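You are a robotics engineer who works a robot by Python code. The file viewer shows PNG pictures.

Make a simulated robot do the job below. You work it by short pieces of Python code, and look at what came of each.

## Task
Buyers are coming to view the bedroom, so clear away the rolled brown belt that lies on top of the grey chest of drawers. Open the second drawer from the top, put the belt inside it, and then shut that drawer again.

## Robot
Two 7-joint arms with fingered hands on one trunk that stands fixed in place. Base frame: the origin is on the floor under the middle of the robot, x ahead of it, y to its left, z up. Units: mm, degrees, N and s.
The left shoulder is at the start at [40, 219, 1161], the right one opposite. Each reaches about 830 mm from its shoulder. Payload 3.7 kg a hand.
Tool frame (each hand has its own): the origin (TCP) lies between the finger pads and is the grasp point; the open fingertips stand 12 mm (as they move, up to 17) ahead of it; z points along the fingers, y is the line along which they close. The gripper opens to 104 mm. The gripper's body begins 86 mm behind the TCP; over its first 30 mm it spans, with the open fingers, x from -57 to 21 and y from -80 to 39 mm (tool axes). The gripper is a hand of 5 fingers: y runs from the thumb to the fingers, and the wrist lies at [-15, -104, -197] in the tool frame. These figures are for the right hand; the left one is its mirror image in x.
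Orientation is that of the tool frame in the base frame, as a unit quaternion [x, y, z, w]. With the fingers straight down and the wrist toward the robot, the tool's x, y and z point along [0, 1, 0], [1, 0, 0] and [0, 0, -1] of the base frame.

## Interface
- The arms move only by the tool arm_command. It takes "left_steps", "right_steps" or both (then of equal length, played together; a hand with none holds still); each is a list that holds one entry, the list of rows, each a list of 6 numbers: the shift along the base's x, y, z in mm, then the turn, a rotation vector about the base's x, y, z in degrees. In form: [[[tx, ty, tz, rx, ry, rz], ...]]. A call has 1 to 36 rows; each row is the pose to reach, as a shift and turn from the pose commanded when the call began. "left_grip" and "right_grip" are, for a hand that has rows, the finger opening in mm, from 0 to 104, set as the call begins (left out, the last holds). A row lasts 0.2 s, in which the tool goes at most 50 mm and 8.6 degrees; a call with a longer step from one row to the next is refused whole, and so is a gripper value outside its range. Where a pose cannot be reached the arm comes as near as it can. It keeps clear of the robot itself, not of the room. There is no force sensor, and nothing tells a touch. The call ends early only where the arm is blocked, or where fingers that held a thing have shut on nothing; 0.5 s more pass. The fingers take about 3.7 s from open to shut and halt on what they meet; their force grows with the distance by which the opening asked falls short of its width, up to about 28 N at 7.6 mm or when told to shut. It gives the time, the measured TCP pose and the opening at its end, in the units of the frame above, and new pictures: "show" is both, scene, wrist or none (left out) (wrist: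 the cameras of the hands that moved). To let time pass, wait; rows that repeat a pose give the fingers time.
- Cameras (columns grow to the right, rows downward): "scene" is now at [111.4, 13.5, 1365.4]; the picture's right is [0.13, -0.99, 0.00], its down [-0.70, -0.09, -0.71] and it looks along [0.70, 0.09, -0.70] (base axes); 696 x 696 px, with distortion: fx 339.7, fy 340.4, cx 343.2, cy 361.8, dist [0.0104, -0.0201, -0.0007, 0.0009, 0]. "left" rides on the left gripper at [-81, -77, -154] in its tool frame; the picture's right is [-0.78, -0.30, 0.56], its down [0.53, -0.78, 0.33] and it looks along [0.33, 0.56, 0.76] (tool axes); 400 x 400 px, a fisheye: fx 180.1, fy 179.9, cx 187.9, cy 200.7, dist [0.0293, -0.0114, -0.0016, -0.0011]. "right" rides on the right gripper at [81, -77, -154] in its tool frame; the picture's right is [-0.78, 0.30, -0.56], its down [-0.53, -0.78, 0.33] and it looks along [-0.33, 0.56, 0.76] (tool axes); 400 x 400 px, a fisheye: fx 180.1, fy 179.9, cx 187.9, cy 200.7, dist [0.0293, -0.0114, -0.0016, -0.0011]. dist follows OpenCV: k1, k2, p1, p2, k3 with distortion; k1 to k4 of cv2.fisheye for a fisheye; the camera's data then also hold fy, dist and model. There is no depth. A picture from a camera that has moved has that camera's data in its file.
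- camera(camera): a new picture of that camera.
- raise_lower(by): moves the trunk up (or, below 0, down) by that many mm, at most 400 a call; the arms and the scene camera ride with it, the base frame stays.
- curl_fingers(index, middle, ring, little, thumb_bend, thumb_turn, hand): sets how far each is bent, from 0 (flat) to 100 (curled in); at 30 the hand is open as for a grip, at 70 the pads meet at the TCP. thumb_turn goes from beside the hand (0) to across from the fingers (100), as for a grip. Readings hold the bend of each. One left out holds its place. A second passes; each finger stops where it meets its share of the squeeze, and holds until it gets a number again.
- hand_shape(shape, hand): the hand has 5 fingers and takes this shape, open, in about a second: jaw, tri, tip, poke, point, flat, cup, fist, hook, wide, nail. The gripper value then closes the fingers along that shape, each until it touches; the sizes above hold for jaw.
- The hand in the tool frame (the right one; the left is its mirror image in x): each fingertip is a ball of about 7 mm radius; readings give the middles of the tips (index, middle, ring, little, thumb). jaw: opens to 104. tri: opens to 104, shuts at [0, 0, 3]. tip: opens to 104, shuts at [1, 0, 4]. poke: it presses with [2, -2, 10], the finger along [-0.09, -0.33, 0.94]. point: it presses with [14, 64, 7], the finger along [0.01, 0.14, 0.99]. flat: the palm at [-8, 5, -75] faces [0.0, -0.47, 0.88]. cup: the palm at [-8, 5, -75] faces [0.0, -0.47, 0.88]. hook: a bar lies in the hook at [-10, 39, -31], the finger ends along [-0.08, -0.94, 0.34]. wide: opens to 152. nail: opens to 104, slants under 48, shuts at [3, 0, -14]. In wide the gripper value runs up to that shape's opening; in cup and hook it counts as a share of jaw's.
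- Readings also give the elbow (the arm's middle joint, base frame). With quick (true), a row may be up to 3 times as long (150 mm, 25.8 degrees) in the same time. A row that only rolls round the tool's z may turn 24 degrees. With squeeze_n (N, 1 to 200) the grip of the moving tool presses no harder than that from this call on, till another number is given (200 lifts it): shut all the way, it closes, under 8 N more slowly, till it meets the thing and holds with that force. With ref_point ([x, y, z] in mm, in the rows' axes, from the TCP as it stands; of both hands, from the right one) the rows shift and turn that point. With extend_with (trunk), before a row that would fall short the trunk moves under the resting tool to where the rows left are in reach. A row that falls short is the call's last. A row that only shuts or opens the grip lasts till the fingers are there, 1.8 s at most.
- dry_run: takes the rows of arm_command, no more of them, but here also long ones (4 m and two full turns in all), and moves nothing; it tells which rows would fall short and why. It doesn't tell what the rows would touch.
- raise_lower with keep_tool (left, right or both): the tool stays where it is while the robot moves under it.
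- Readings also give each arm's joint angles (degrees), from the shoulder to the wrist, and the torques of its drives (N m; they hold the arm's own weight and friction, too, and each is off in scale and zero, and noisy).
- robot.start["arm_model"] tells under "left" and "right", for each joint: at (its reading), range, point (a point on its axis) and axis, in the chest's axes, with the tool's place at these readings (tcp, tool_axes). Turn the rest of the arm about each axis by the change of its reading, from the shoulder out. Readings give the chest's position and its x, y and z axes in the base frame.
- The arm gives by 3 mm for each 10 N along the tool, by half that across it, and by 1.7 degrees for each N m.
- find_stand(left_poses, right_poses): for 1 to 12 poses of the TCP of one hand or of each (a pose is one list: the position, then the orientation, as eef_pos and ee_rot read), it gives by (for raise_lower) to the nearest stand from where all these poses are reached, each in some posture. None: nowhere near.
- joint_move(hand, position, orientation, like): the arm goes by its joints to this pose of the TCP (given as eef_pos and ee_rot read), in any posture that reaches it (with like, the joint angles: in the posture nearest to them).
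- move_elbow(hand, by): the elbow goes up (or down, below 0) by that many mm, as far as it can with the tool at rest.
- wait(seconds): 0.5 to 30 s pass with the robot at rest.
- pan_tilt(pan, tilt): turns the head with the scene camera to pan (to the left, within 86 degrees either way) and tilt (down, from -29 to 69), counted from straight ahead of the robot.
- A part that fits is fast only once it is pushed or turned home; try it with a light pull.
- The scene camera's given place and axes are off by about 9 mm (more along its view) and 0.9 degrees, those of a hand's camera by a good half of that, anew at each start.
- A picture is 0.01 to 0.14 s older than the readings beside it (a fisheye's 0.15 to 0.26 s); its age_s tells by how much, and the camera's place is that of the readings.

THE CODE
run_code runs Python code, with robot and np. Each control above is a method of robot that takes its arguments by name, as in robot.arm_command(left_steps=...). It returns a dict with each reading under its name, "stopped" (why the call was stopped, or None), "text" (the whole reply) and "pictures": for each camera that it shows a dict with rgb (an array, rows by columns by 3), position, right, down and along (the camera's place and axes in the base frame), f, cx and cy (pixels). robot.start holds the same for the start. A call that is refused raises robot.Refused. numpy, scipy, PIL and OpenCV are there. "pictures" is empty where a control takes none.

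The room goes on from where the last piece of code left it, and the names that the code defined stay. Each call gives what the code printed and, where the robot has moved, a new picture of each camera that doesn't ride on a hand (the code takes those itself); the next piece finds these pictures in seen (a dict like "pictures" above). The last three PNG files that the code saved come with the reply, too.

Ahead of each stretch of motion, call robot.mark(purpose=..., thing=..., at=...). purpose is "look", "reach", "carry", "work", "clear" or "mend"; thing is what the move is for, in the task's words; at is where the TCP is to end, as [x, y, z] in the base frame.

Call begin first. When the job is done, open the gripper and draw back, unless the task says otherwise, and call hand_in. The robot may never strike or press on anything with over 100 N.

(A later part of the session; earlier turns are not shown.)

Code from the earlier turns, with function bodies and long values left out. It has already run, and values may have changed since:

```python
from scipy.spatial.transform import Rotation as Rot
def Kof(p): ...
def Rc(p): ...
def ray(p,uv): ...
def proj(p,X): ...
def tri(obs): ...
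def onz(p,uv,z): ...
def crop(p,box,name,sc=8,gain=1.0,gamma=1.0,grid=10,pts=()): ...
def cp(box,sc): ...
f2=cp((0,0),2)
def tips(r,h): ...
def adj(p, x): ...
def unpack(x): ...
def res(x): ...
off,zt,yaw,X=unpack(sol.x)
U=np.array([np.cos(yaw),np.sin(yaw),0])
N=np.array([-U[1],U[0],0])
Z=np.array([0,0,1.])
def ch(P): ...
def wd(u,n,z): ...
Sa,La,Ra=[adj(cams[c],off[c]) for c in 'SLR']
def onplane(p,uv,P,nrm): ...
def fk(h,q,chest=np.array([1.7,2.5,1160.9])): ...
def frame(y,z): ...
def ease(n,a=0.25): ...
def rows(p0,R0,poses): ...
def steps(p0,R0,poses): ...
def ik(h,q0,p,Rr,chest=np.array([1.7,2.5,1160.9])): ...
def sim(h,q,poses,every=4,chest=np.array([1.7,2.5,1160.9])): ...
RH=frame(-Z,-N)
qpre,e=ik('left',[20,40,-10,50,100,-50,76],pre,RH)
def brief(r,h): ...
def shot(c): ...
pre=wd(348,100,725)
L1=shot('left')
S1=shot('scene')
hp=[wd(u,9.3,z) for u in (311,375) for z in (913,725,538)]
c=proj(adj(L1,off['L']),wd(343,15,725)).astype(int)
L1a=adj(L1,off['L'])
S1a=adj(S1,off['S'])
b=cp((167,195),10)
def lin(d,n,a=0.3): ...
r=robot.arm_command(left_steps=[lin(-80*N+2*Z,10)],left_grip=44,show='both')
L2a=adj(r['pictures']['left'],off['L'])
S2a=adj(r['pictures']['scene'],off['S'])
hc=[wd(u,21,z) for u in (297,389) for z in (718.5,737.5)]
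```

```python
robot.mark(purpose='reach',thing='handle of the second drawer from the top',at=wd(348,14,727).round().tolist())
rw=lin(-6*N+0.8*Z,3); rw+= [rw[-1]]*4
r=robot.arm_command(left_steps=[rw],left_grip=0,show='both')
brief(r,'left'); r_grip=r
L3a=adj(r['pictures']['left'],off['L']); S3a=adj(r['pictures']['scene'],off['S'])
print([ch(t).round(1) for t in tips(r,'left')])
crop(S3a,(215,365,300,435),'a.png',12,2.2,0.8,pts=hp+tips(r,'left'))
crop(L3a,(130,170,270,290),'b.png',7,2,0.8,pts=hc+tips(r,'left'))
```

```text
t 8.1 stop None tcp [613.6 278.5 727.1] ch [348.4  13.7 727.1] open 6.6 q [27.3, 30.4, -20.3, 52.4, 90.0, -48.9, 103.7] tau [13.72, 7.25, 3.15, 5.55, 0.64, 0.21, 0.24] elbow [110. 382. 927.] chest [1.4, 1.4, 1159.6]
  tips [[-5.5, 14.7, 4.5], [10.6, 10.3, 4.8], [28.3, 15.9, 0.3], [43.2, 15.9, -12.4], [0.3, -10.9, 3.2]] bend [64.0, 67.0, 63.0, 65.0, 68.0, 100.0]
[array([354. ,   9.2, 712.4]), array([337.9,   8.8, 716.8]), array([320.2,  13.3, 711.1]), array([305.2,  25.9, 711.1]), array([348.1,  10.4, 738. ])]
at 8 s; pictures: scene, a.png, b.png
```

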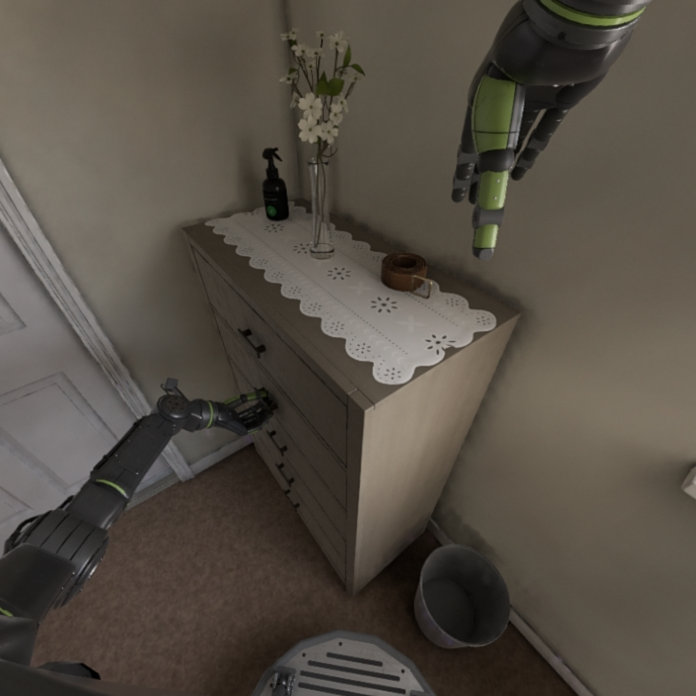

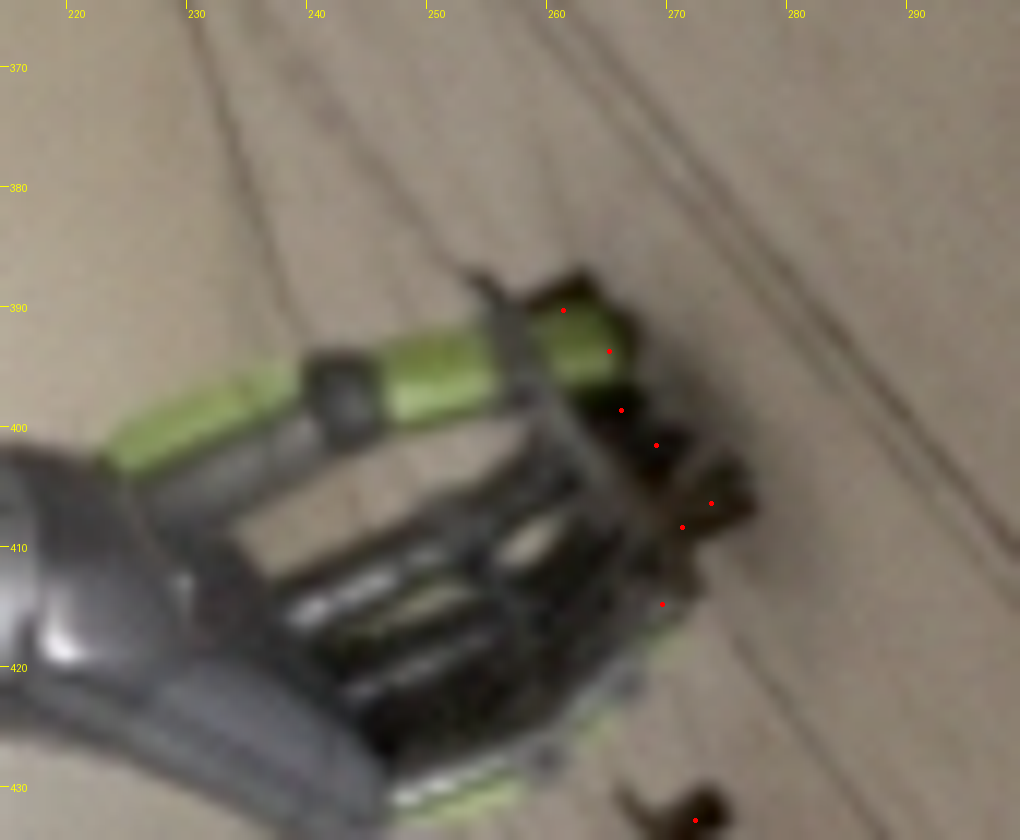

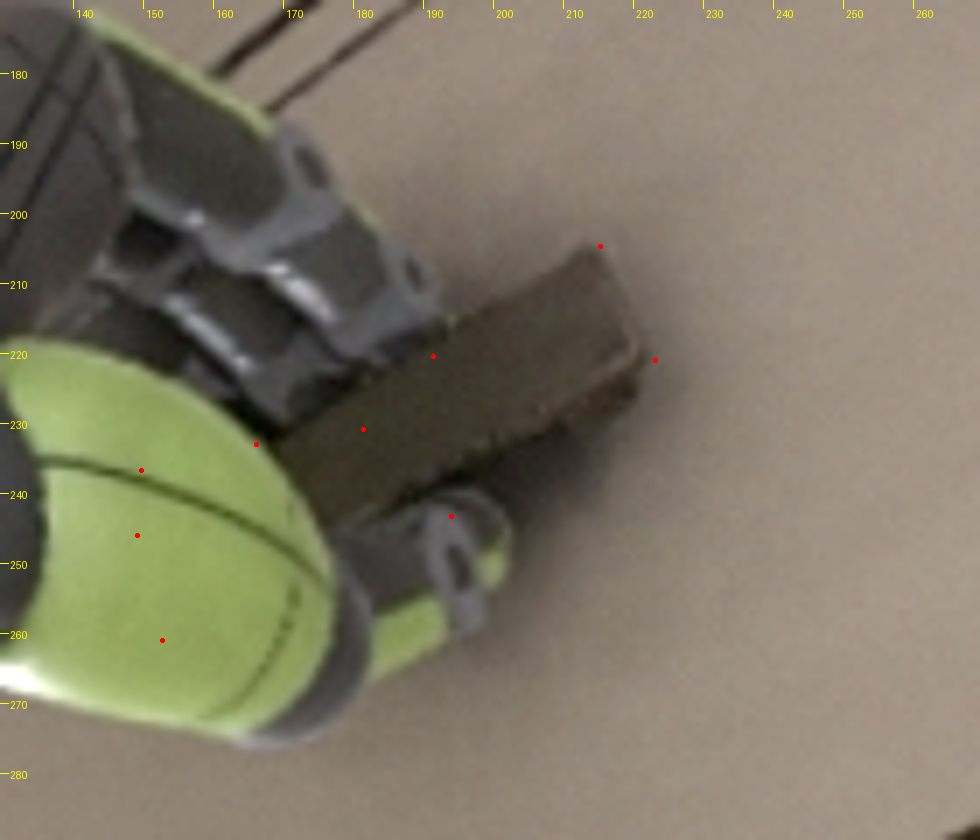

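```python
robot.mark(purpose='work',thing='second drawer from the top (pull it open)',at=wd(348,184,727).round().tolist())
r=robot.arm_command(left_steps=[lin(170*N,14,0.35)],show='both')
brief(r,'left'); r_open=r
L4a=adj(r['pictures']['left'],off['L']); S4a=adj(r['pictures']['scene'],off['S'])
print([ch(t).round(1) for t in tips(r,'left')])
crop(S4a,(110,290,390,560),'a.png',4,2.2,0.8,grid=20)
crop(L4a,(0,0,400,400),'b.png',2,2,0.8,grid=50,pts=[p+170*N for p in hc])
```

```text
t 11.2 stop None tcp [495.3 398.6 728. ] ch [349.1 182.2 728. ] open 6.6 q [4.8, 44.0, -5.0, 64.0, 103.4, -55.4, 93.3] tau [5.5, 11.98, 3.9, 4.18, 0.55, -0.62, 0.17] elbow [ 83. 501. 934.] chest [1.0, 1.9, 1159.6]
  tips [[-4.3, 9.8, 2.8], [10.5, 6.2, 3.0], [27.0, 12.0, -0.6], [42.7, 17.6, -13.1], [0.6, -6.6, 0.5]] bend [70.0, 71.0, 67.0, 64.0, 68.0, 100.0]
[array([353.6, 179.5, 718.2]), array([338.7, 179.1, 721.7]), array([322.2, 182.6, 715.7]), array([306.5, 194.9, 709.9]), array([348.5, 181.7, 734.6])]
at 11 s; pictures: scene, a.png, b.png
```

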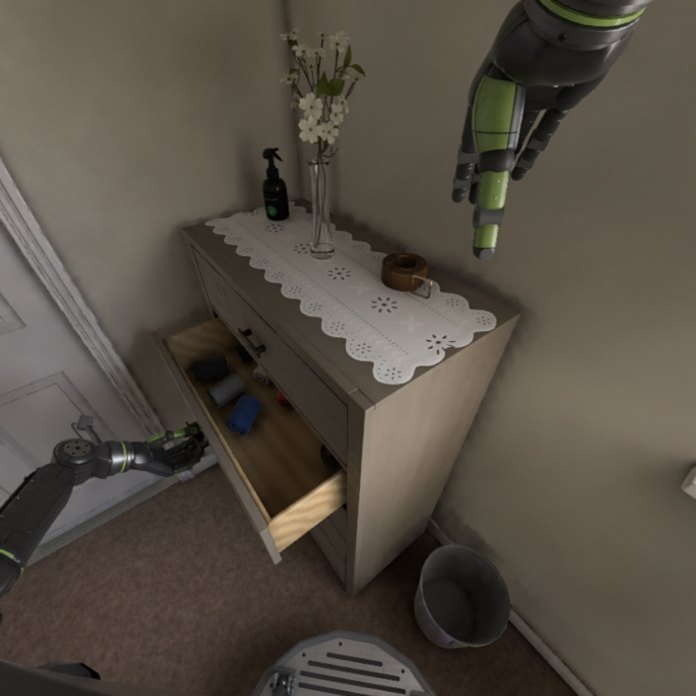

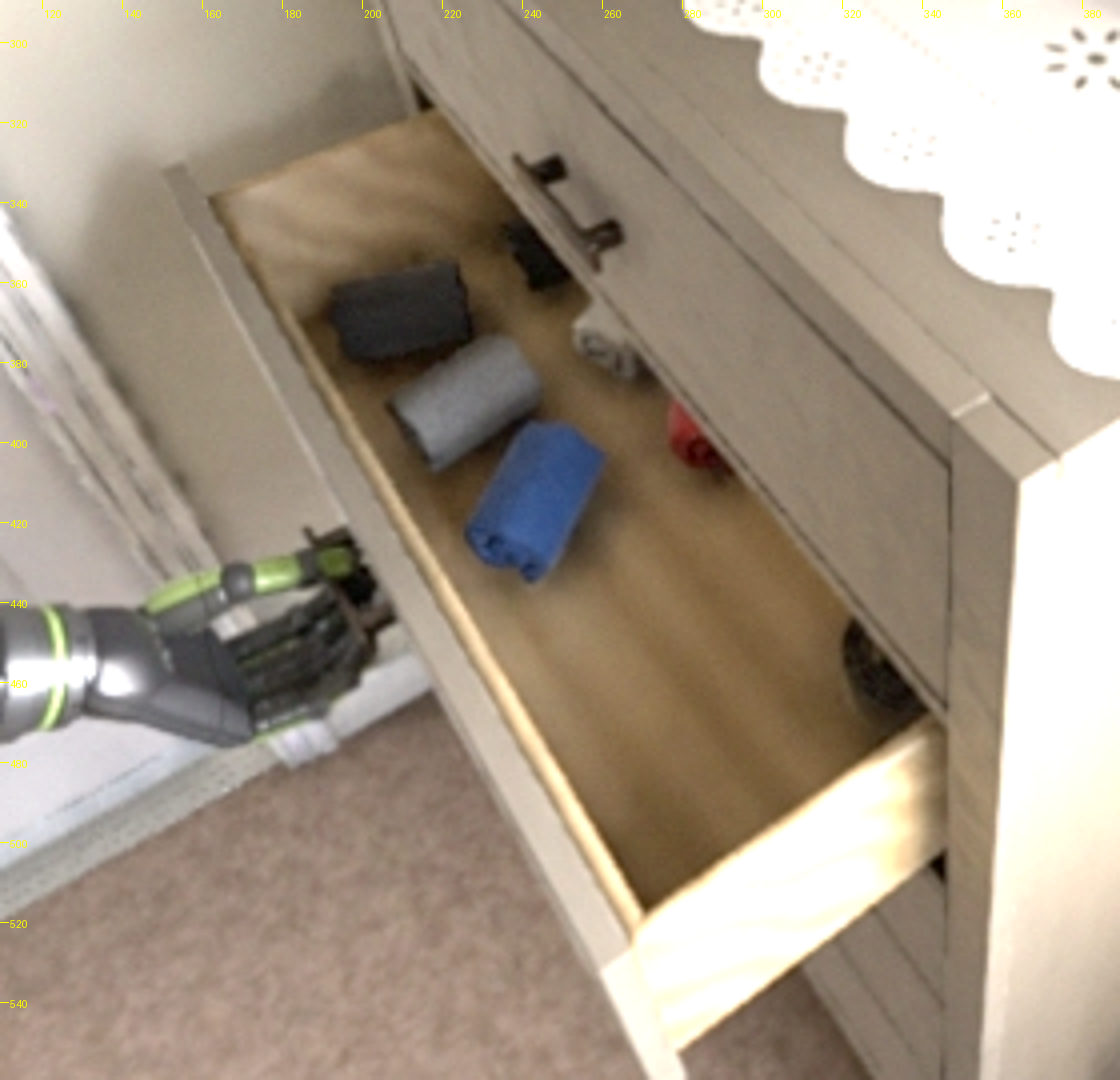

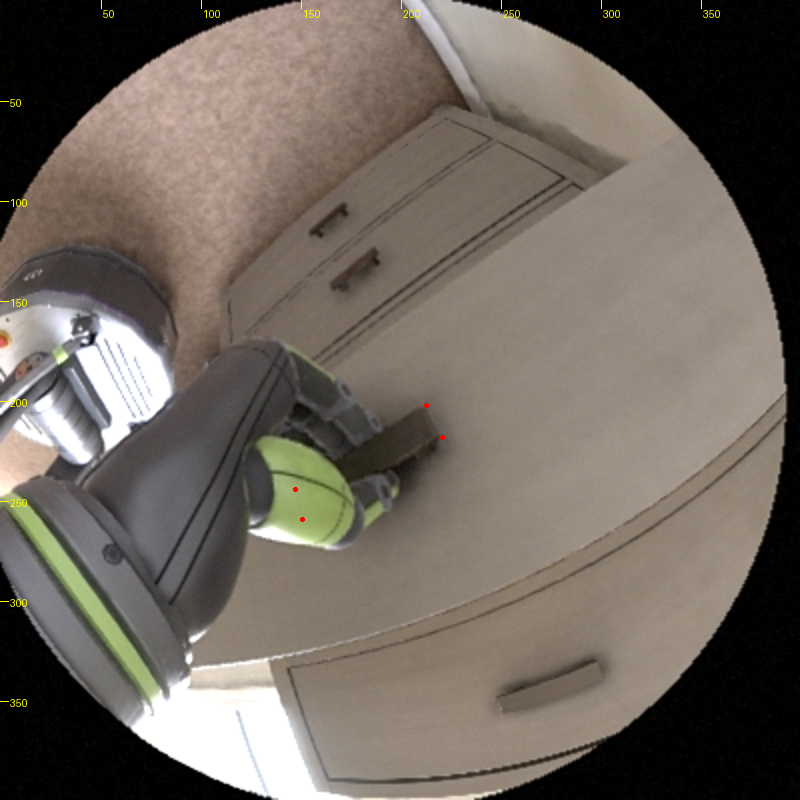

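```python
d=cp((110,290),4)
for nm,xy,z in [('front near outer',(599,971),811),('front near inner',(634,944),811),('front far outer',(164,172),811),('front far inner',(185,163),811)]:
    print(nm,ch(onz(S4a,d(*xy),z)))
for nm,xy,n in [('near side top@front',(643,917),145),('near side bottom@front',(681,1048),150),('far side top@front',(211,198),148),('far floor corner',(300,322),140),('near side top@face',(930,712),0),('near side bottom@face',(946,848),0)]:
    print(nm,ch(onplane(S4a,d(*xy),wd(0,n,0),N)))
for nm,xy in [('blue near',(533,583)),('blue near2',(600,470)),('blackbelt',(845,660)),('blackbelt2',(890,712)),('red',(700,470))]:
    print(nm,[ch(onz(S4a,d(*xy),z)) for z in (655,680)])
R4=shot('right'); R4a=adj(R4,off['R'])
crop(R4a,(0,90,120,290),'b.png',6,2.2,0.8)
crop(S4a,(145,305,265,410),'a.png',9,3,0.8)
```

```text
front near outer [ 37.18 171.71 811.  ]
front near inner [ 38.01 155.94 811.  ]
front far outer [652.3  171.02 811.  ]
front far inner [653.62 157.45 811.  ]
near side top@front [ 66.16 145.   762.46]
near side bottom@front [ 72.83 150.   580.01]
far side top@front [781.97 148.   689.09]
far floor corner [568.93 140.   720.65]
near side top@face [ 50.03   0.   803.95]
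near side bottom@face [ 37.45   0.   683.74]
blue near [array([333.01,  96.19, 655.  ]), array([314.47,  99.24, 680.  ])]
blue near2 [array([387.64,  22.34, 655.  ]), array([367.25,  27.93, 680.  ])]
blackbelt [array([172.06, -27.95, 655.  ]), array([159.24, -20.57, 680.  ])]
blackbelt2 [array([129.01, -29.72, 655.  ]), array([117.6 , -22.34, 680.  ])]
red [array([347.37, -30.83, 655.  ]), array([328.39, -23.39, 680.  ])]
at 11 s; pictures: b.png, a.png
```

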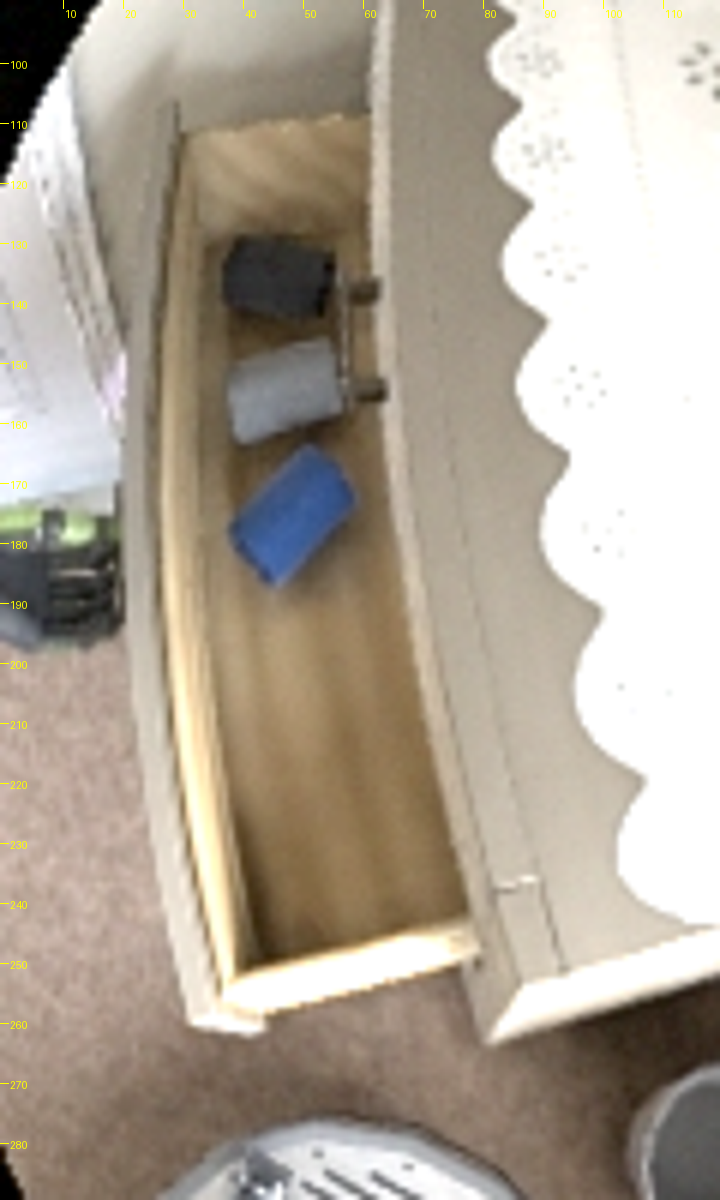

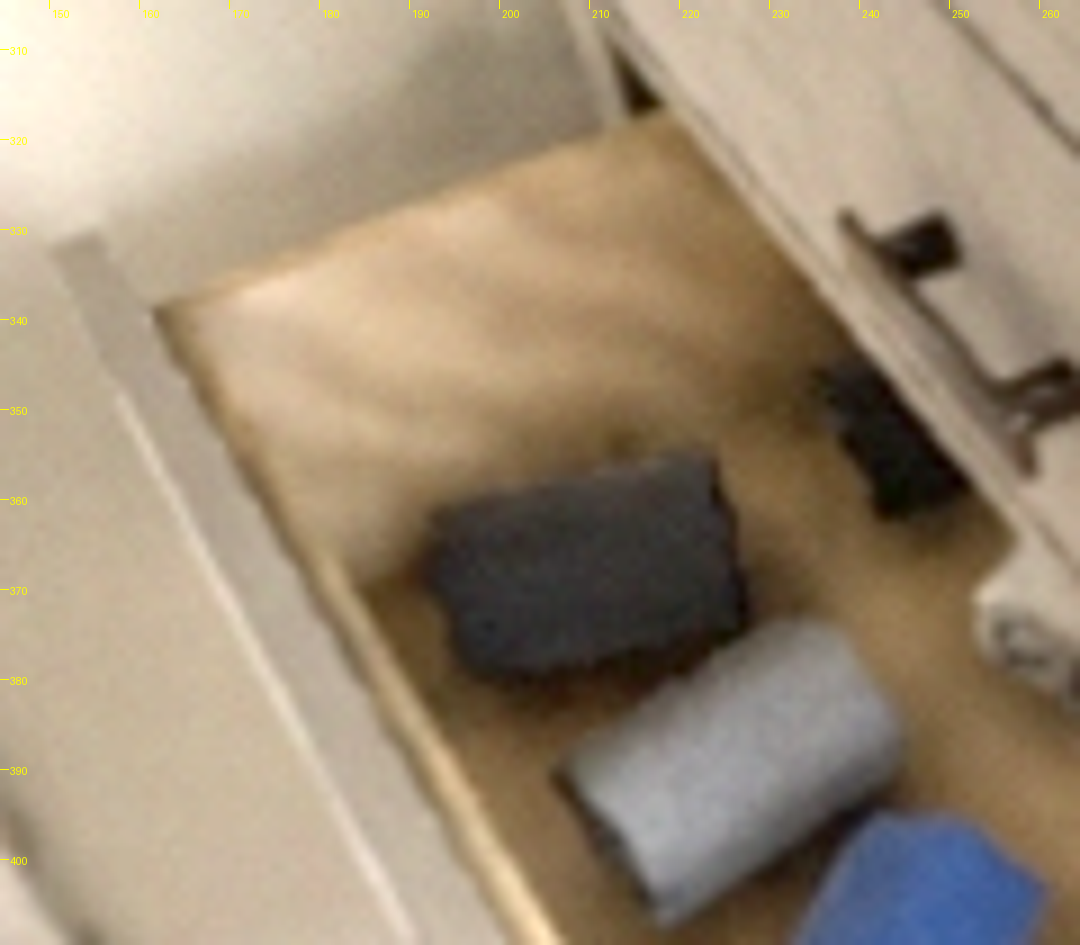

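```python
e=cp((0,90),6); g=cp((145,305),9)
for nm,a_,b_ in [('near side top@front',d(640,920),e(228,985)),('far side top@front',g(153,313),e(180,133)),('far floor',g(358,590),e(203,240)),('blue near',d(533,580),e(274,586)),('blue right',d(604,462),e(357,497)),('blue left',d(467,530),e(230,535)),('grey near',g(665,925),e(240,446)),('front near outer',d(599,971),e(192,1022))]:
    t=tri([(S4a,a_),(R4a,b_)]); print(nm,ch(t[0]),t[1])
for u in (625,632,640):
    print(u,'far floor S',ch(onplane(S4a,g(385,580),wd(u,0,0),U)),ch(onplane(S4a,g(770,410),wd(u,0,0),U)),'R',ch(onplane(R4a,e(210,238),wd(u,0,0),U)),'top',ch(onplane(S4a,g(400,212),wd(u+10,0,0),U)))
for u in (45,50,55): print('near side',ch(onplane(S4a,d(681,1048),wd(u,0,0),U)),ch(onplane(S4a,d(800,955),wd(u,0,0),U)),ch(onplane(S4a,d(800,805),wd(u+12,0,0),U)))
for xy in [(245,965),(200,700),(222,975)]: print('inner front',ch(onz(R4a,e(*xy),780)))
```

```text
near side top@front [ 55.72 147.23 784.2 ] [1.0, 1.0]
far side top@front [657.31 153.78 775.1 ] [1.0, 1.0]
far floor [641.1  138.88 662.8 ] [3.4, 3.4]
blue near [334.79  91.89 651.1 ] [3.9, 3.9]
blue right [385.17  18.73 663.1 ] [0.3, 0.3]
blue left [352.46 115.21 703.7 ] [3.1, 3.1]
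grey near [445.96 108.74 660.1 ] [2.6, 2.6]
front near outer [ 40.3  170.16 800.9 ] [1.7, 1.7]
625 far floor S [625.   128.95 672.52] [625.    -2.91 673.81] R [625.   131.88 685.99] top [635.    81.68 793.64]
632 far floor S [632.   128.49 666.57] [632.    -4.49 667.87] R [632.   133.03 678.07] top [642.    80.83 788.78]
640 far floor S [640.   127.96 659.77] [640.    -6.3  661.09] R [640.   134.33 669.02] top [650.    79.85 783.22]
near side [ 45.   153.41 661.3 ] [ 45.    85.44 665.27] [ 57.    67.34 785.8 ]
near side [ 50.  152.8 646.7] [ 50.    83.43 650.75] [ 62.    65.07 774.32]
near side [ 55.   152.19 632.1 ] [ 55.    81.42 636.23] [ 67.    62.8  762.83]
inner front [ 63.68 134.53 780.  ]
inner front [212.68 132.42 780.  ]
inner front [ 61.44 149.3  780.  ]
at 11 s; pictures: none, as the robot has not moved
```

```python
def Rdown(az,tilt=0):
    y=np.array([np.cos(np.radians(az)),np.sin(np.radians(az)),0]); t=np.radians(tilt)
    return frame(y*np.cos(t)+Z*np.sin(t),-Z*np.cos(t)+y*np.sin(t))
def through(keys,step=25):
    out=[]
    for (a,Ra_),(b_,Rb) in zip(keys,keys[1:]):
        rv=(Rb*Ra_.inv()).as_rotvec(); n=int(max(1,np.ceil(np.linalg.norm(b_-a)/step),np.ceil(np.degrees(np.linalg.norm(rv))/6)))
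        out+=[(a+(b_-a)*t,Rot.from_rotvec(rv*t)*Ra_) for t in np.arange(1,n+1)/n]
    return out
pR=np.array(r['right_eef_pos']); RR=Rot.from_quat(r['right_ee_rot'])
B=wd(199,-258,1047)
keys=[(pR,RR),(B+70*Z,Rdown(0)),(B,Rdown(0)),(B+60*Z,Rdown(0)),(wd(190,115,1107),Rdown(0)),(wd(190,110,860),Rdown(5)),(wd(190,105,690),Rdown(15))]
ps=through(keys,45)
sim('right',r['right_joint angles'],ps,2)
print(len(ps)); print(robot.dry_run(right_steps=[rows(pR,RR,ps)])['text'])
crop(S4a,(40,395,150,490),'a.png',9,2,0.8,pts=[L4a['position']])
```

```text
1 [ 128.   23.  -93.   89.  -89.   87. -114.] 0.0 elbow [-312. -176. 1344.] wrist [ -45.  -75. 1413.]
3 [ 120.   16.  -97.   74.  -94.   80. -122.] 0.0 elbow [-265. -173. 1315.] wrist [  18. -123. 1374.]
5 [ 112.    5.  -98.   49.  -95.   73. -134.] 0.0 elbow [-205. -149. 1278.] wrist [  82. -171. 1334.]
7 [ 105.   -2.  -99.   34.  -96.   67. -141.] 0.0 elbow [-169. -129. 1238.] wrist [ 114. -195. 1279.]
9 [ 104.   -2.  -99.   34.  -97.   67. -141.] 0.0 elbow [-170. -131. 1236.] wrist [ 114. -195. 1274.]
11 [ 109.   -1.  -99.   42.  -97.   71. -134.] 0.0 elbow [-175. -128. 1259.] wrist [ 113. -154. 1304.]
13 [ 112.   -2.  -99.   57.  -98.   75. -119.] 0.0 elbow [-177. -119. 1277.] wrist [ 111.  -71. 1304.]
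15 [ 115.   -7.  -99.   64.  -98.   79. -107.] 0.0 elbow [-164.  -93. 1290.] wrist [ 109.   12. 1304.]
17 [117. -15. -97.  65. -97.  82. -99.] 0.0 elbow [-147.  -52. 1298.] wrist [ 107.   95. 1304.]
19 [ 117.  -23.  -90.   64. -100.   89.  -92.] 6.5 elbow [-128.  -13. 1289.] wrist [  99.  173. 1304.]
21 [ 102.  -23.  -90.   69. -115.   89.  -89.] 1.7 elbow [-111.  -30. 1222.] wrist [ 102.  172. 1222.]
23 [  92.  -23.  -97.   71. -122.   85.  -86.] 0.0 elbow [-107.  -35. 1171.] wrist [ 102.  170. 1140.]
25 [  82.  -23. -103.   68. -131.   79.  -85.] 0.0 elbow [-109.  -32. 1116.] wrist [ 100.  165. 1057.]
27 [  71.  -23. -109.   61. -139.   69.  -88.] 0.0 elbow [-119.  -23. 1065.] wrist [ 96. 155. 972.]
29 [  53.  -23. -100.   47. -158.   59. -101.] 0.3 elbow [-149.    8.  987.] wrist [ 92. 144. 887.]
30
right hand would fall short: row 20, 21, 29, 30 (row 20: the arm would meet the robot's body; short by 28.0 mm and 0.0 degrees; the last pose is in reach with the trunk moved by -50.0 mm; with extend_with the robot looks for a place from which the rows are in reach)
right fingertips at the last pose, as now bent (base frame): [[491.0, 252.0, 689.0], [497.0, 236.0, 688.0], [501.0, 219.0, 691.0], [503.0, 204.0, 710.0], [380.0, 216.0, 689.0]]
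at 11 s; pictures: scene, a.png
```

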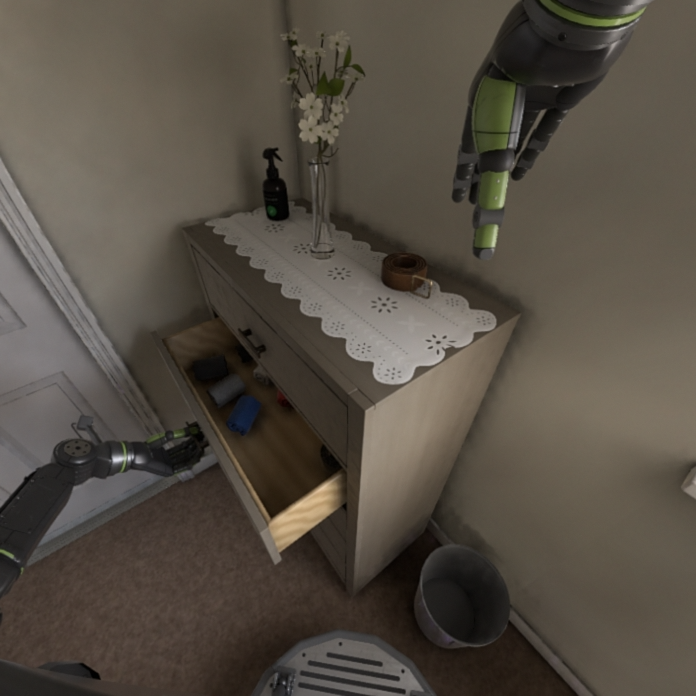

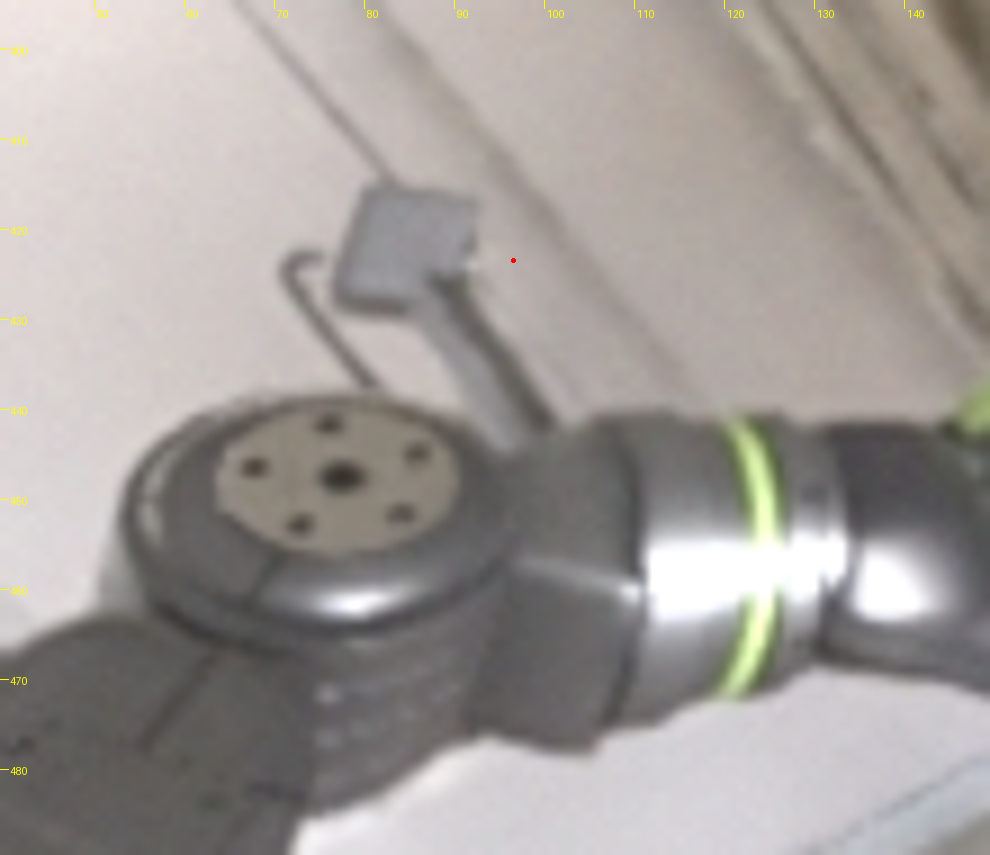

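```python
def clearance(h,q,chest=np.array([1.7,2.5,1160.9])):
    P=fk(h,q,chest)[2]; a,b_=ch(P[3]),ch(P[5]); best=1e9
    for t in np.linspace(0,1,30):
        p=a+(b_-a)*t; dd=np.linalg.norm(np.maximum(0,np.maximum(np.array([0,-347,0])-p,p-np.array([700,0,1025])))); best=min(best,dd)
    return best
for u,n,az in [(175,100,15),(175,100,25),(175,90,20),(165,100,20),(180,105,35),(175,110,45)]:
    keys=[(pR,RR),(B+70*Z,Rdown(0)),(B,Rdown(0)),(B+50*Z,Rdown(0)),(wd(u,70,1097),Rdown(az*.5)),(wd(u,n+5,1020),Rdown(az*.7)),(wd(u,n,860),Rdown(az)),(wd(u,n,688),Rdown(az))]
    ps=through(keys,45); q=r['right_joint angles']; cl=[]
    for p,Rr in ps: q,e_=ik('right',q,p,Rr); cl.append(clearance('right',q))
    print(u,n,az,'minclear',round(min(cl)),np.argmin(cl),len(ps),q.round(0),round(e_,1),robot.dry_run(right_steps=[rows(pR,RR,ps)])['text'].split('\n')[0])
```

```text
175 100 15 minclear 56 27 29 [  64.  -23. -119.   53. -143.   56.  -87.] 0.1 right hand would fall short: row 29 (row 29: the arm would meet the robot's body; short by 5.0 mm and 0.0 degrees; the last pose is in reach with the trunk moved by -50.0 mm; with extend_with the robot looks for a place from which the rows are in reach)
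175 100 25 minclear 47 27 29 [  70.  -23. -128.   56. -137.   46.  -88.] 0.0 every row is in reach
175 90 20 minclear 46 27 29 [  69.  -23. -127.   56. -137.   49.  -86.] 0.0 every row is in reach
165 100 20 minclear 52 27 29 [  70.  -23. -128.   59. -138.   51.  -82.] 0.0 every row is in reach
180 105 35 minclear 36 26 29 [  70.  -22. -127.   56. -136.   39.  -99.] 0.0 every row is in reach
175 110 45 minclear 27 26 29 [  69.  -19. -124.   58. -136.   34. -111.] 0.0 every row is in reach
at 11 s; pictures: scene
```

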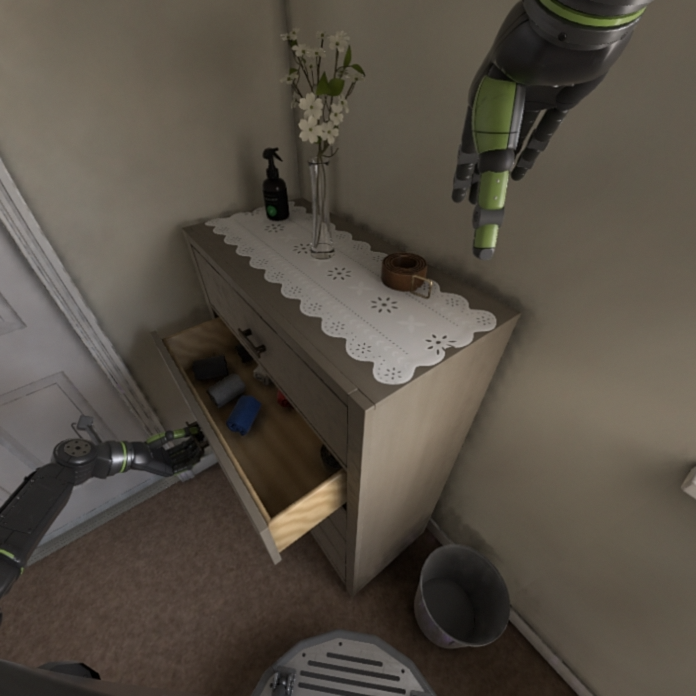

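```python
for nm,obs in [('flower low',[(Sa,f2(620,262)),(Ra,f2(306,106))]),('flower r',[(Sa,f2(657,266)),(Ra,f2(331,118))]),('flower up',[(Sa,f2(622,211)),(Ra,f2(324,84))]),('leaf',[(Sa,f2(730,150)),(Ra,f2(417,91))]),('vase top',[(Sa,f2(637,326)),(Ra,f2(305,133)),(La,f2(426,86))])]:
    t=tri(obs); print(nm,ch(t[0]),t[1])
pL=np.array(r['left_eef_pos']); RL=Rot.from_quat(r['left_ee_rot'])
RP=Rdown(-20,10); RD=Rdown(15,10)
keys=[(pL,RL),(wd(349,225,728),RL),(wd(349,270,740),RL)]
ps=through(keys,45)
q=sim('left',r['left_joint angles'],ps,5)
rv=(RP*RL.inv()).as_rotvec(); print(np.degrees(np.linalg.norm(rv)))
Rf=lambda t:Rot.from_rotvec(rv*t)*RL
keys2=[keys[-1],(wd(320,260,900),Rf(.25)),(wd(280,120,1090),Rf(.65)),(wd(245,-60,1140),Rf(.95)),(B+70*Z,RP),(B,RP)]
ps2=through(keys2,45); print(len(ps2))
q=sim('left',q,ps2,3)
keys3=[keys2[-1],(B+50*Z,RP),(wd(235,-100,1097),RP),(wd(220,70,1097),Rdown(0,10)),(wd(200,85,950),RD),(wd(200,80,688),RD)]
ps3=through(keys3,45)
q=sim('left',q,ps3,3)
print(robot.dry_run(left_steps=[rows(pL,RL,keys[1:]+keys2[1:]+keys3[1:])])['text'])
```

```text
flower low [ 337.25 -154.53 1260.8 ] [0.1, 0.1]
flower r [ 339.99 -191.51 1253.6 ] [0.1, 0.1]
flower up [ 335.42 -157.79 1293.  ] [0.1, 0.1]
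leaf [ 366.54 -286.81 1321.1 ] [0.0, 0.0]
vase top [ 381.72 -196.46 1201.8 ] [0.5, 1.2, 0.7]
2 [ -5.  49.   4.  62. 111. -62.  85.] 0.0 elbow [ 70. 546. 953.] wrist [331. 467. 844.]
163.8052444988872
34
2 [-13.  56.  11.  78. 109. -61.  82.] 0.0 elbow [ 72. 579. 988.] wrist [332. 459. 921.]
5 [-20.  62.  20.  89. 106. -63.  79.] 0.0 elbow [  78.  599. 1022.] wrist [ 329.  449. 1000.]
8 [-19.  68.  22.  97. 103. -64.  75.] 0.0 elbow [  98.  600. 1052.] wrist [ 324.  413. 1069.]
11 [ -8.  79.  13. 102. 102. -60.  72.] 0.0 elbow [ 128.  590. 1102.] wrist [ 314.  365. 1133.]
14 [ 27.  74.  -9. 105.  92. -72.  69.] 0.0 elbow [ 157.  550. 1090.] wrist [ 299.  316. 1196.]
17 [ 51.  63. -19. 104.  82. -86.  61.] 0.0 elbow [ 188.  486. 1084.] wrist [ 280.  268. 1258.]
20 [ 64.  52. -29. 102.  73. -90.  53.] 0.0 elbow [ 207.  417. 1089.] wrist [ 258.  200. 1281.]
23 [ 73.  42. -37.  97.  65. -91.  43.] 0.0 elbow [ 213.  354. 1107.] wrist [ 233.  135. 1300.]
26 [ 80.  33. -44.  90.  59. -89.  31.] 0.0 elbow [ 207.  298. 1131.] wrist [ 207.   71. 1317.]
29 [ 86.  15. -52.  69.  51. -80.  27.] 0.0 elbow [ 167.  203. 1151.] wrist [ 175.  -48. 1303.]
32 [ 87.   1. -56.  49.  47. -68.  21.] 0.0 elbow [ 118.  145. 1155.] wrist [ 154. -128. 1258.]
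33 [ 83.   2. -57.  51.  45. -66.  23.] 0.0 elbow [ 122.  150. 1133.] wrist [ 154. -128. 1223.]
2 [ 85.   9. -55.  61.  48. -74.  24.] 0.0 elbow [ 147.  176. 1146.] wrist [ 163.  -88. 1273.]
5 [ 78.  29. -50.  89.  54. -82.  26.] 0.0 elbow [ 199.  278. 1116.] wrist [ 190.   30. 1273.]
8 [ 72.  46. -44. 116.  53. -95.  46.] 0.0 elbow [ 214.  374. 1107.] wrist [ 147.  142. 1273.]
11 [ 61.  53. -47. 130.  42. -98.  63.] 0.0 elbow [ 203.  422. 1077.] wrist [ 110.  173. 1200.]
14 [ 46.  53. -58. 130.  21. -93.  76.] 0.0 elbow [ 182.  438. 1028.] wrist [  88.  165. 1082.]
17 [ 34.  49. -66. 117.   3. -77.  83.] 0.0 elbow [154. 447. 984.] wrist [ 88. 163. 951.]
19 [ 29.  44. -70. 103.  -6. -67.  89.] 0.0 elbow [133. 437. 954.] wrist [ 88. 161. 864.]
every row is in reach
left fingertips at the last pose, as now bent (base frame): [[471.0, 220.0, 687.0], [463.0, 234.0, 686.0], [464.0, 251.0, 690.0], [462.0, 267.0, 704.0], [453.0, 221.0, 686.0]]
at 11 s; pictures: scene
```

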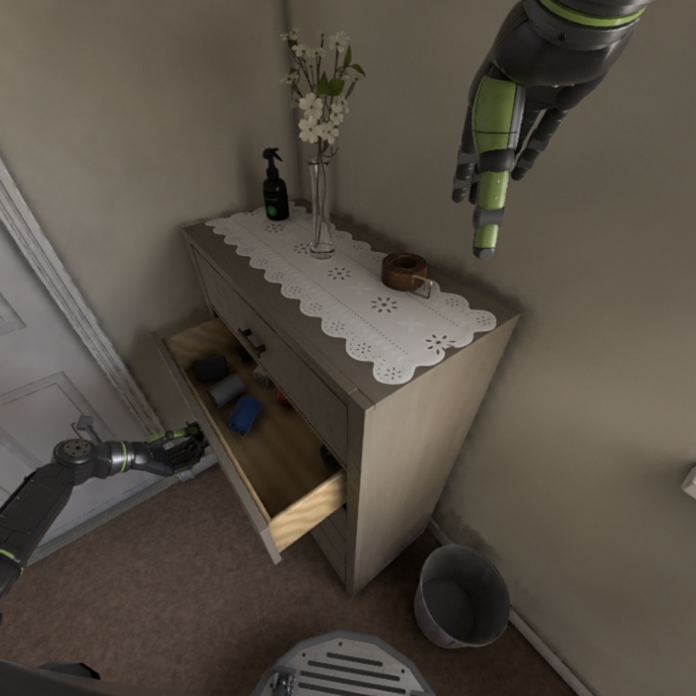

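```python
robot.mark(purpose='work',thing='second drawer from the top (pull it open)',at=wd(349,213,727).round().tolist())
r=robot.arm_command(left_steps=[lin(30*N,5,0.35)],show='both')
brief(r,'left'); r_open=r
S5a=adj(r['pictures']['scene'],off['S'])
crop(S5a,(110,310,390,580),'a.png',4,2.2,0.8,grid=20,pts=[wd(37.2,201.7,811),wd(652.3,201,811)])
```

```text
t 12.6 stop None tcp [474.3 419.1 728.8] ch [348.7 211.6 728.8] open 6.9 q [1.5, 46.4, -3.3, 63.4, 107.6, -56.6, 89.8] tau [5.63, 12.38, 3.94, 3.34, 0.46, -0.47, 0.19] elbow [ 78. 518. 944.] chest [0.7, 1.8, 1159.8]
  tips [[-4.3, 9.8, 2.8], [10.5, 6.2, 3.0], [26.6, 13.1, -0.3], [42.7, 17.6, -13.1], [0.6, -6.6, 0.5]] bend [70.0, 71.0, 67.0, 65.0, 68.0, 100.0]
at 13 s; pictures: scene, a.png
```

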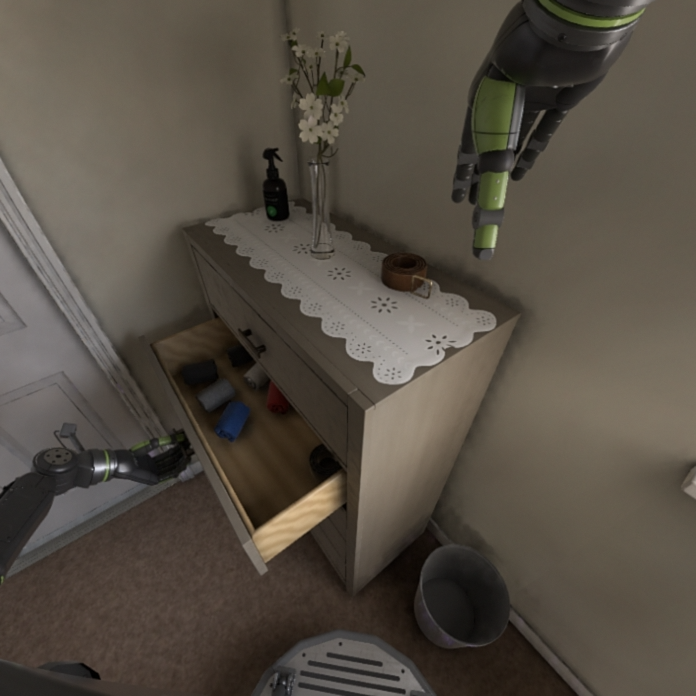

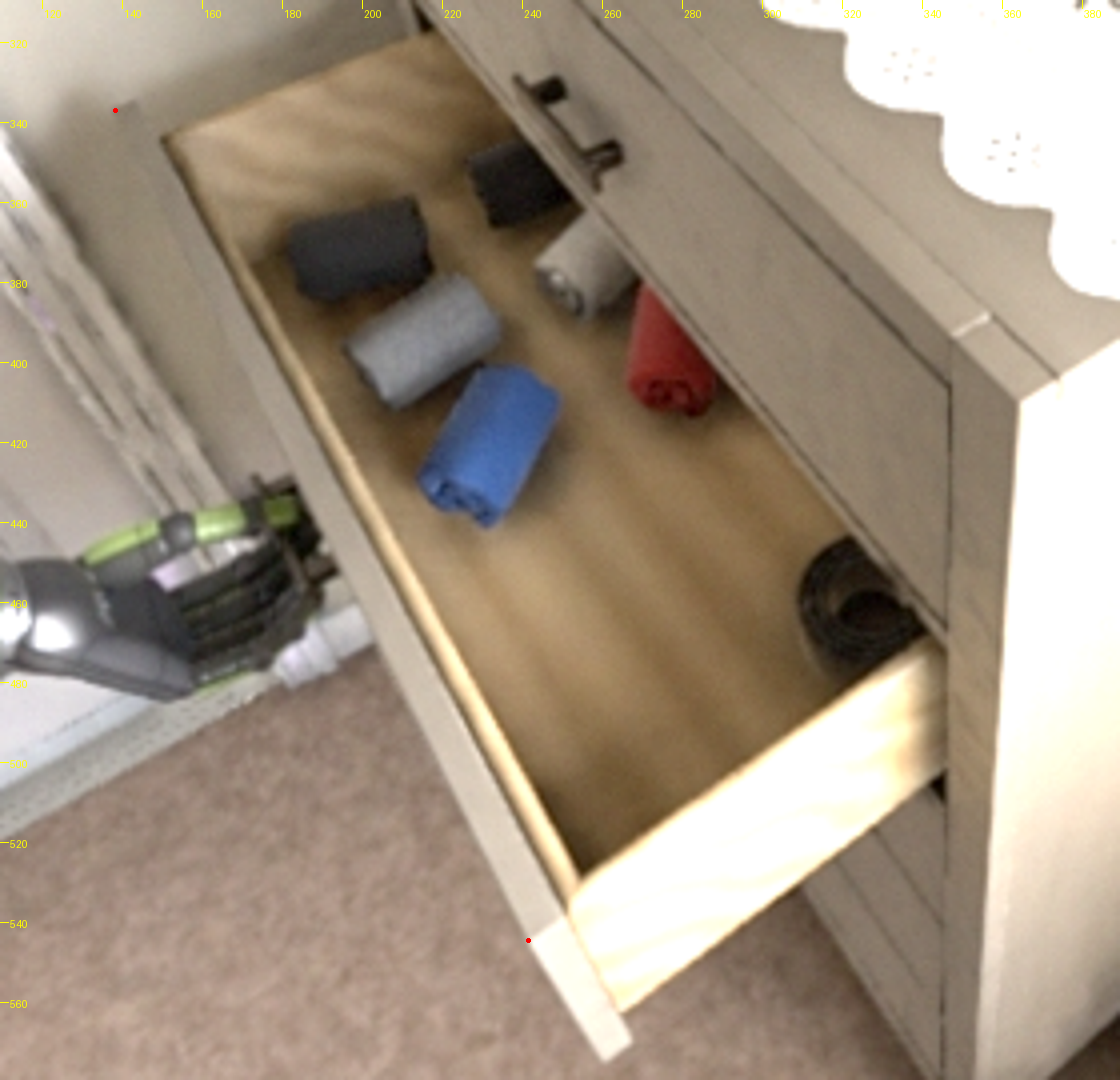

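```python
from scipy.interpolate import CubicSpline, PchipInterpolator, BSpline
def handpts(op=104,belt=False):
    y=op/2+7; P=[]
    for x,z in((-6,4),(11,4),(28,0),(43,-15)):
        P+=[((x,y,z),8),((x,(y+25)/2+8,-40),10),((x*.95,25,-80),14)]
    P+=[((0,-y,2),10),((0,-(y+55)/2,-40),12),((0,-52,-80),20),((20,-15,-110),40),((15,-50,-125),36),((15,-77,-161),38),((15,-104,-197),48),((-88,-90,-172),25)]
    if belt: P+=[((3+24*np.cos(a),24*np.sin(a),4),18) for a in np.arange(8)*np.pi/4]+[((-64,-45,4),12)]
    return P
def boxes(o=200): return {'chest':([0,-347,0],[700,0,1025]),'front':([37,o-16,640],[653,o+1,811]),'inner':([47,o-36,655],[643,o-16,785]),'side':([47,0,655],[60,o-16,785]),'h1':([297,0,903],[389,22,926]),'h2':([297,o,717],[389,o+22,738]),'vase':([352,-222,1025],[408,-166,1210]),'flowers':([312,-300,1230],[480,-120,1450]),'wall':([-900,-500,0],[900,-372,2400]),'rhand':([-110,-160,1240],[32,-20,1500]),'socks':([325,0,665],[630,o-45,720])}
def check(poses,op=104,belt=False,o=200):
    best={}
    for i,(p,Rr) in enumerate(poses):
        for c,rad in handpts(op,belt):
            w=ch(p+Rr.apply(c))
            for k,(lo,hi) in boxes(o).items():
                dd=np.linalg.norm(np.maximum(0,np.maximum(np.array(lo)-w,w-np.array(hi))))-rad
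                if k not in best or dd<best[k][0]: best[k]=(round(dd),i,tuple(np.round(c).astype(int).tolist()))
    return best
def curve(ctrl,R0,R1,n,a=0.2,k=3):
    # ctrl: control points (x,y,z,turn share) of a clamped B-spline; timed by a mixed length
    C=np.array(ctrl,float); m=len(C); k=min(k,m-1); kn=np.r_[np.zeros(k),np.linspace(0,1,m-k+1),np.ones(k)]
    sp=BSpline(kn,C,k); tt=np.linspace(0,1,2000); Y=sp(tt); rv=(R1*R0.inv()).as_rotvec(); ang=np.degrees(np.linalg.norm(rv))
    dl=np.sqrt((np.diff(Y[:,:3],axis=0)**2).sum(1)+(np.diff(Y[:,3])*ang*5.8)**2); l=np.r_[0,np.cumsum(dl)]; l/=l[-1]
    Yn=sp(np.interp(ease(n,a),l,tt))
    return [(y[:3],Rot.from_rotvec(rv*y[3])*R0) for y in Yn]
pL=np.array(r['left_eef_pos']); RL=Rot.from_quat(r['left_ee_rot'])
p1=pL+42*N
hov=B+62*Z
ctrl=[[*p1,0],[*wd(335,285,850),.12],[*wd(290,200,1050),.5],[*wd(235,30,1140),.9],[*wd(215,-150,1135),1],[*hov,1]]
ps=curve(ctrl,RL,RP,32)
print(steps(p1,RL,ps)); print(check(ps))
print(robot.dry_run(left_steps=[rows(pL,RL,[(p1,RL)]+ps+[(B,RP)])])['text'])
```

```text
(np.float64(43.99076480511615), np.float64(7.685271847004364))
{'chest': (62, 31, (0, -59, 2)), 'front': (41, 0, (-6, 59, 4)), 'inner': (58, 0, (-6, 59, 4)), 'side': (252, 0, (43, 59, -15)), 'h1': (146, 15, (-6, 59, 4)), 'h2': (29, 3, (-6, 59, 4)), 'vase': (62, 25, (43, 59, -15)), 'flowers': (38, 25, (41, 25, -80)), 'wall': (50, 31, (-6, 59, 4)), 'rhand': (16, 29, (-88, -90, -172)), 'socks': (87, 0, (-6, 59, 4))}
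every row is in reach
left fingertips at the last pose, as now bent (base frame): [[705.0, -26.0, 1045.0], [707.0, -10.0, 1044.0], [718.0, 3.0, 1049.0], [725.0, 17.0, 1062.0], [691.0, -15.0, 1044.0]]
at 13 s; pictures: scene
```

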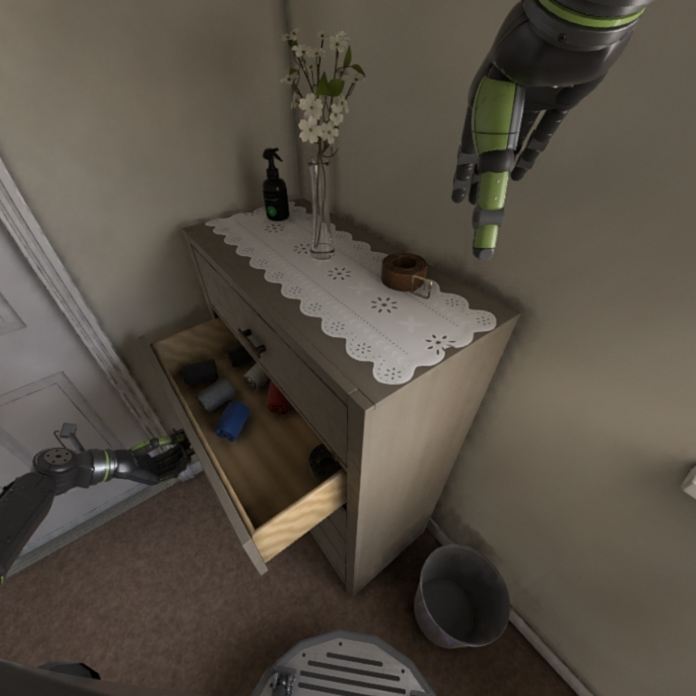

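```python
hov=B+55*Z
ctrl=[[*p1,0],[*wd(335,285,850),.12],[*wd(280,200,1050),.5],[*wd(222,30,1130),.9],[*wd(225,-170,1115),1],[*hov,1]]
ps=curve(ctrl,RL,RP,32); c=check(ps); print(steps(p1,RL,ps),c)
assert min(v[0] for v in c.values())>15
robot.mark(purpose='clear',thing='handle of the second drawer from the top',at=p1.round().tolist())
r=robot.arm_command(left_steps=[[[0]*6]+lin(42*N,3)],left_grip=42)
brief(r,'left')
assert r['stopped'] is None and r['left_opening']>35
robot.mark(purpose='reach',thing='rolled brown belt',at=B.round().tolist())
r=robot.arm_command(left_steps=[rows(p1,RL,ps)],left_grip=104,show='both')
brief(r,'left'); print(np.degrees((Rot.from_quat(r['left_ee_rot'])*RP.inv()).as_rotvec()))
L6a=adj(r['pictures']['left'],off['L']); S6a=adj(r['pictures']['scene'],off['S']); R6a=adj(shot('right'),off['R'])
rim=[wd(199+42*np.cos(a),-258+42*np.sin(a),z) for a in np.arange(16)*np.pi/8 for z in (1061,1025)]
crop(L6a,(120,170,290,320),'a.png',6,1.8,0.8,pts=rim+tips(r,'left'))
crop(S6a,(340,180,480,310),'b.png',7,1.8,0.8,pts=rim+tips(r,'left'))
crop(R6a,(0,0,400,400),'c.png',2,1.5,0.8,grid=50)
```

```text
(np.float64(43.248767387959916), np.float64(7.66166694302348)) {'chest': (55, 31, (0, -59, 2)), 'front': (41, 0, (-6, 59, 4)), 'inner': (58, 0, (-6, 59, 4)), 'side': (252, 0, (43, 59, -15)), 'h1': (143, 16, (-6, 59, 4)), 'h2': (29, 3, (-6, 59, 4)), 'vase': (58, 25, (43, 59, -15)), 'flowers': (42, 25, (41, 25, -80)), 'wall': (50, 31, (-6, 59, 4)), 'rhand': (18, 29, (-88, -90, -172)), 'socks': (87, 0, (-6, 59, 4))}
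t 14.6 stop None tcp [443.7 448.8 728. ] ch [347.9 254.2 728. ] open 43.0 q [-2.8, 48.4, 0.8, 61.4, 111.0, -60.5, 85.4] tau [6.19, 12.38, 3.88, 3.8, 0.67, -0.21, 0.13] elbow [ 76. 537. 953.] chest [-0.4, 2.9, 1160.0]
  tips [[-6.2, 27.9, 4.2], [10.8, 27.7, 3.9], [26.9, 28.8, -0.9], [43.1, 30.1, -12.4], [0.2, -29.1, 2.8]] bend [54.0, 54.0, 54.0, 54.0, 53.0, 100.0]
t 22.6 stop None tcp [ 696.3  -16.7 1101.2] ch [ 199.1 -254.1 1101.2] open 98.3 q [88.3, 1.0, -54.5, 50.0, 45.8, -71.4, 21.8] tau [19.6, 0.34, 3.52, 3.33, -0.4, 0.86, 0.13] elbow [ 115.  143. 1164.] chest [3.7, -0.4, 1159.1]
  tips [[-6.3, 58.3, 3.0], [10.9, 58.5, 3.6], [28.4, 59.3, -0.4], [43.0, 57.2, -19.6], [0.0, -59.0, 2.1]] bend [30.0, 30.0, 30.0, 30.0, 34.0, 97.0]
[ 0.77 -0.26  0.54]
at 23 s; pictures: scene, a.png, b.png, c.png
```

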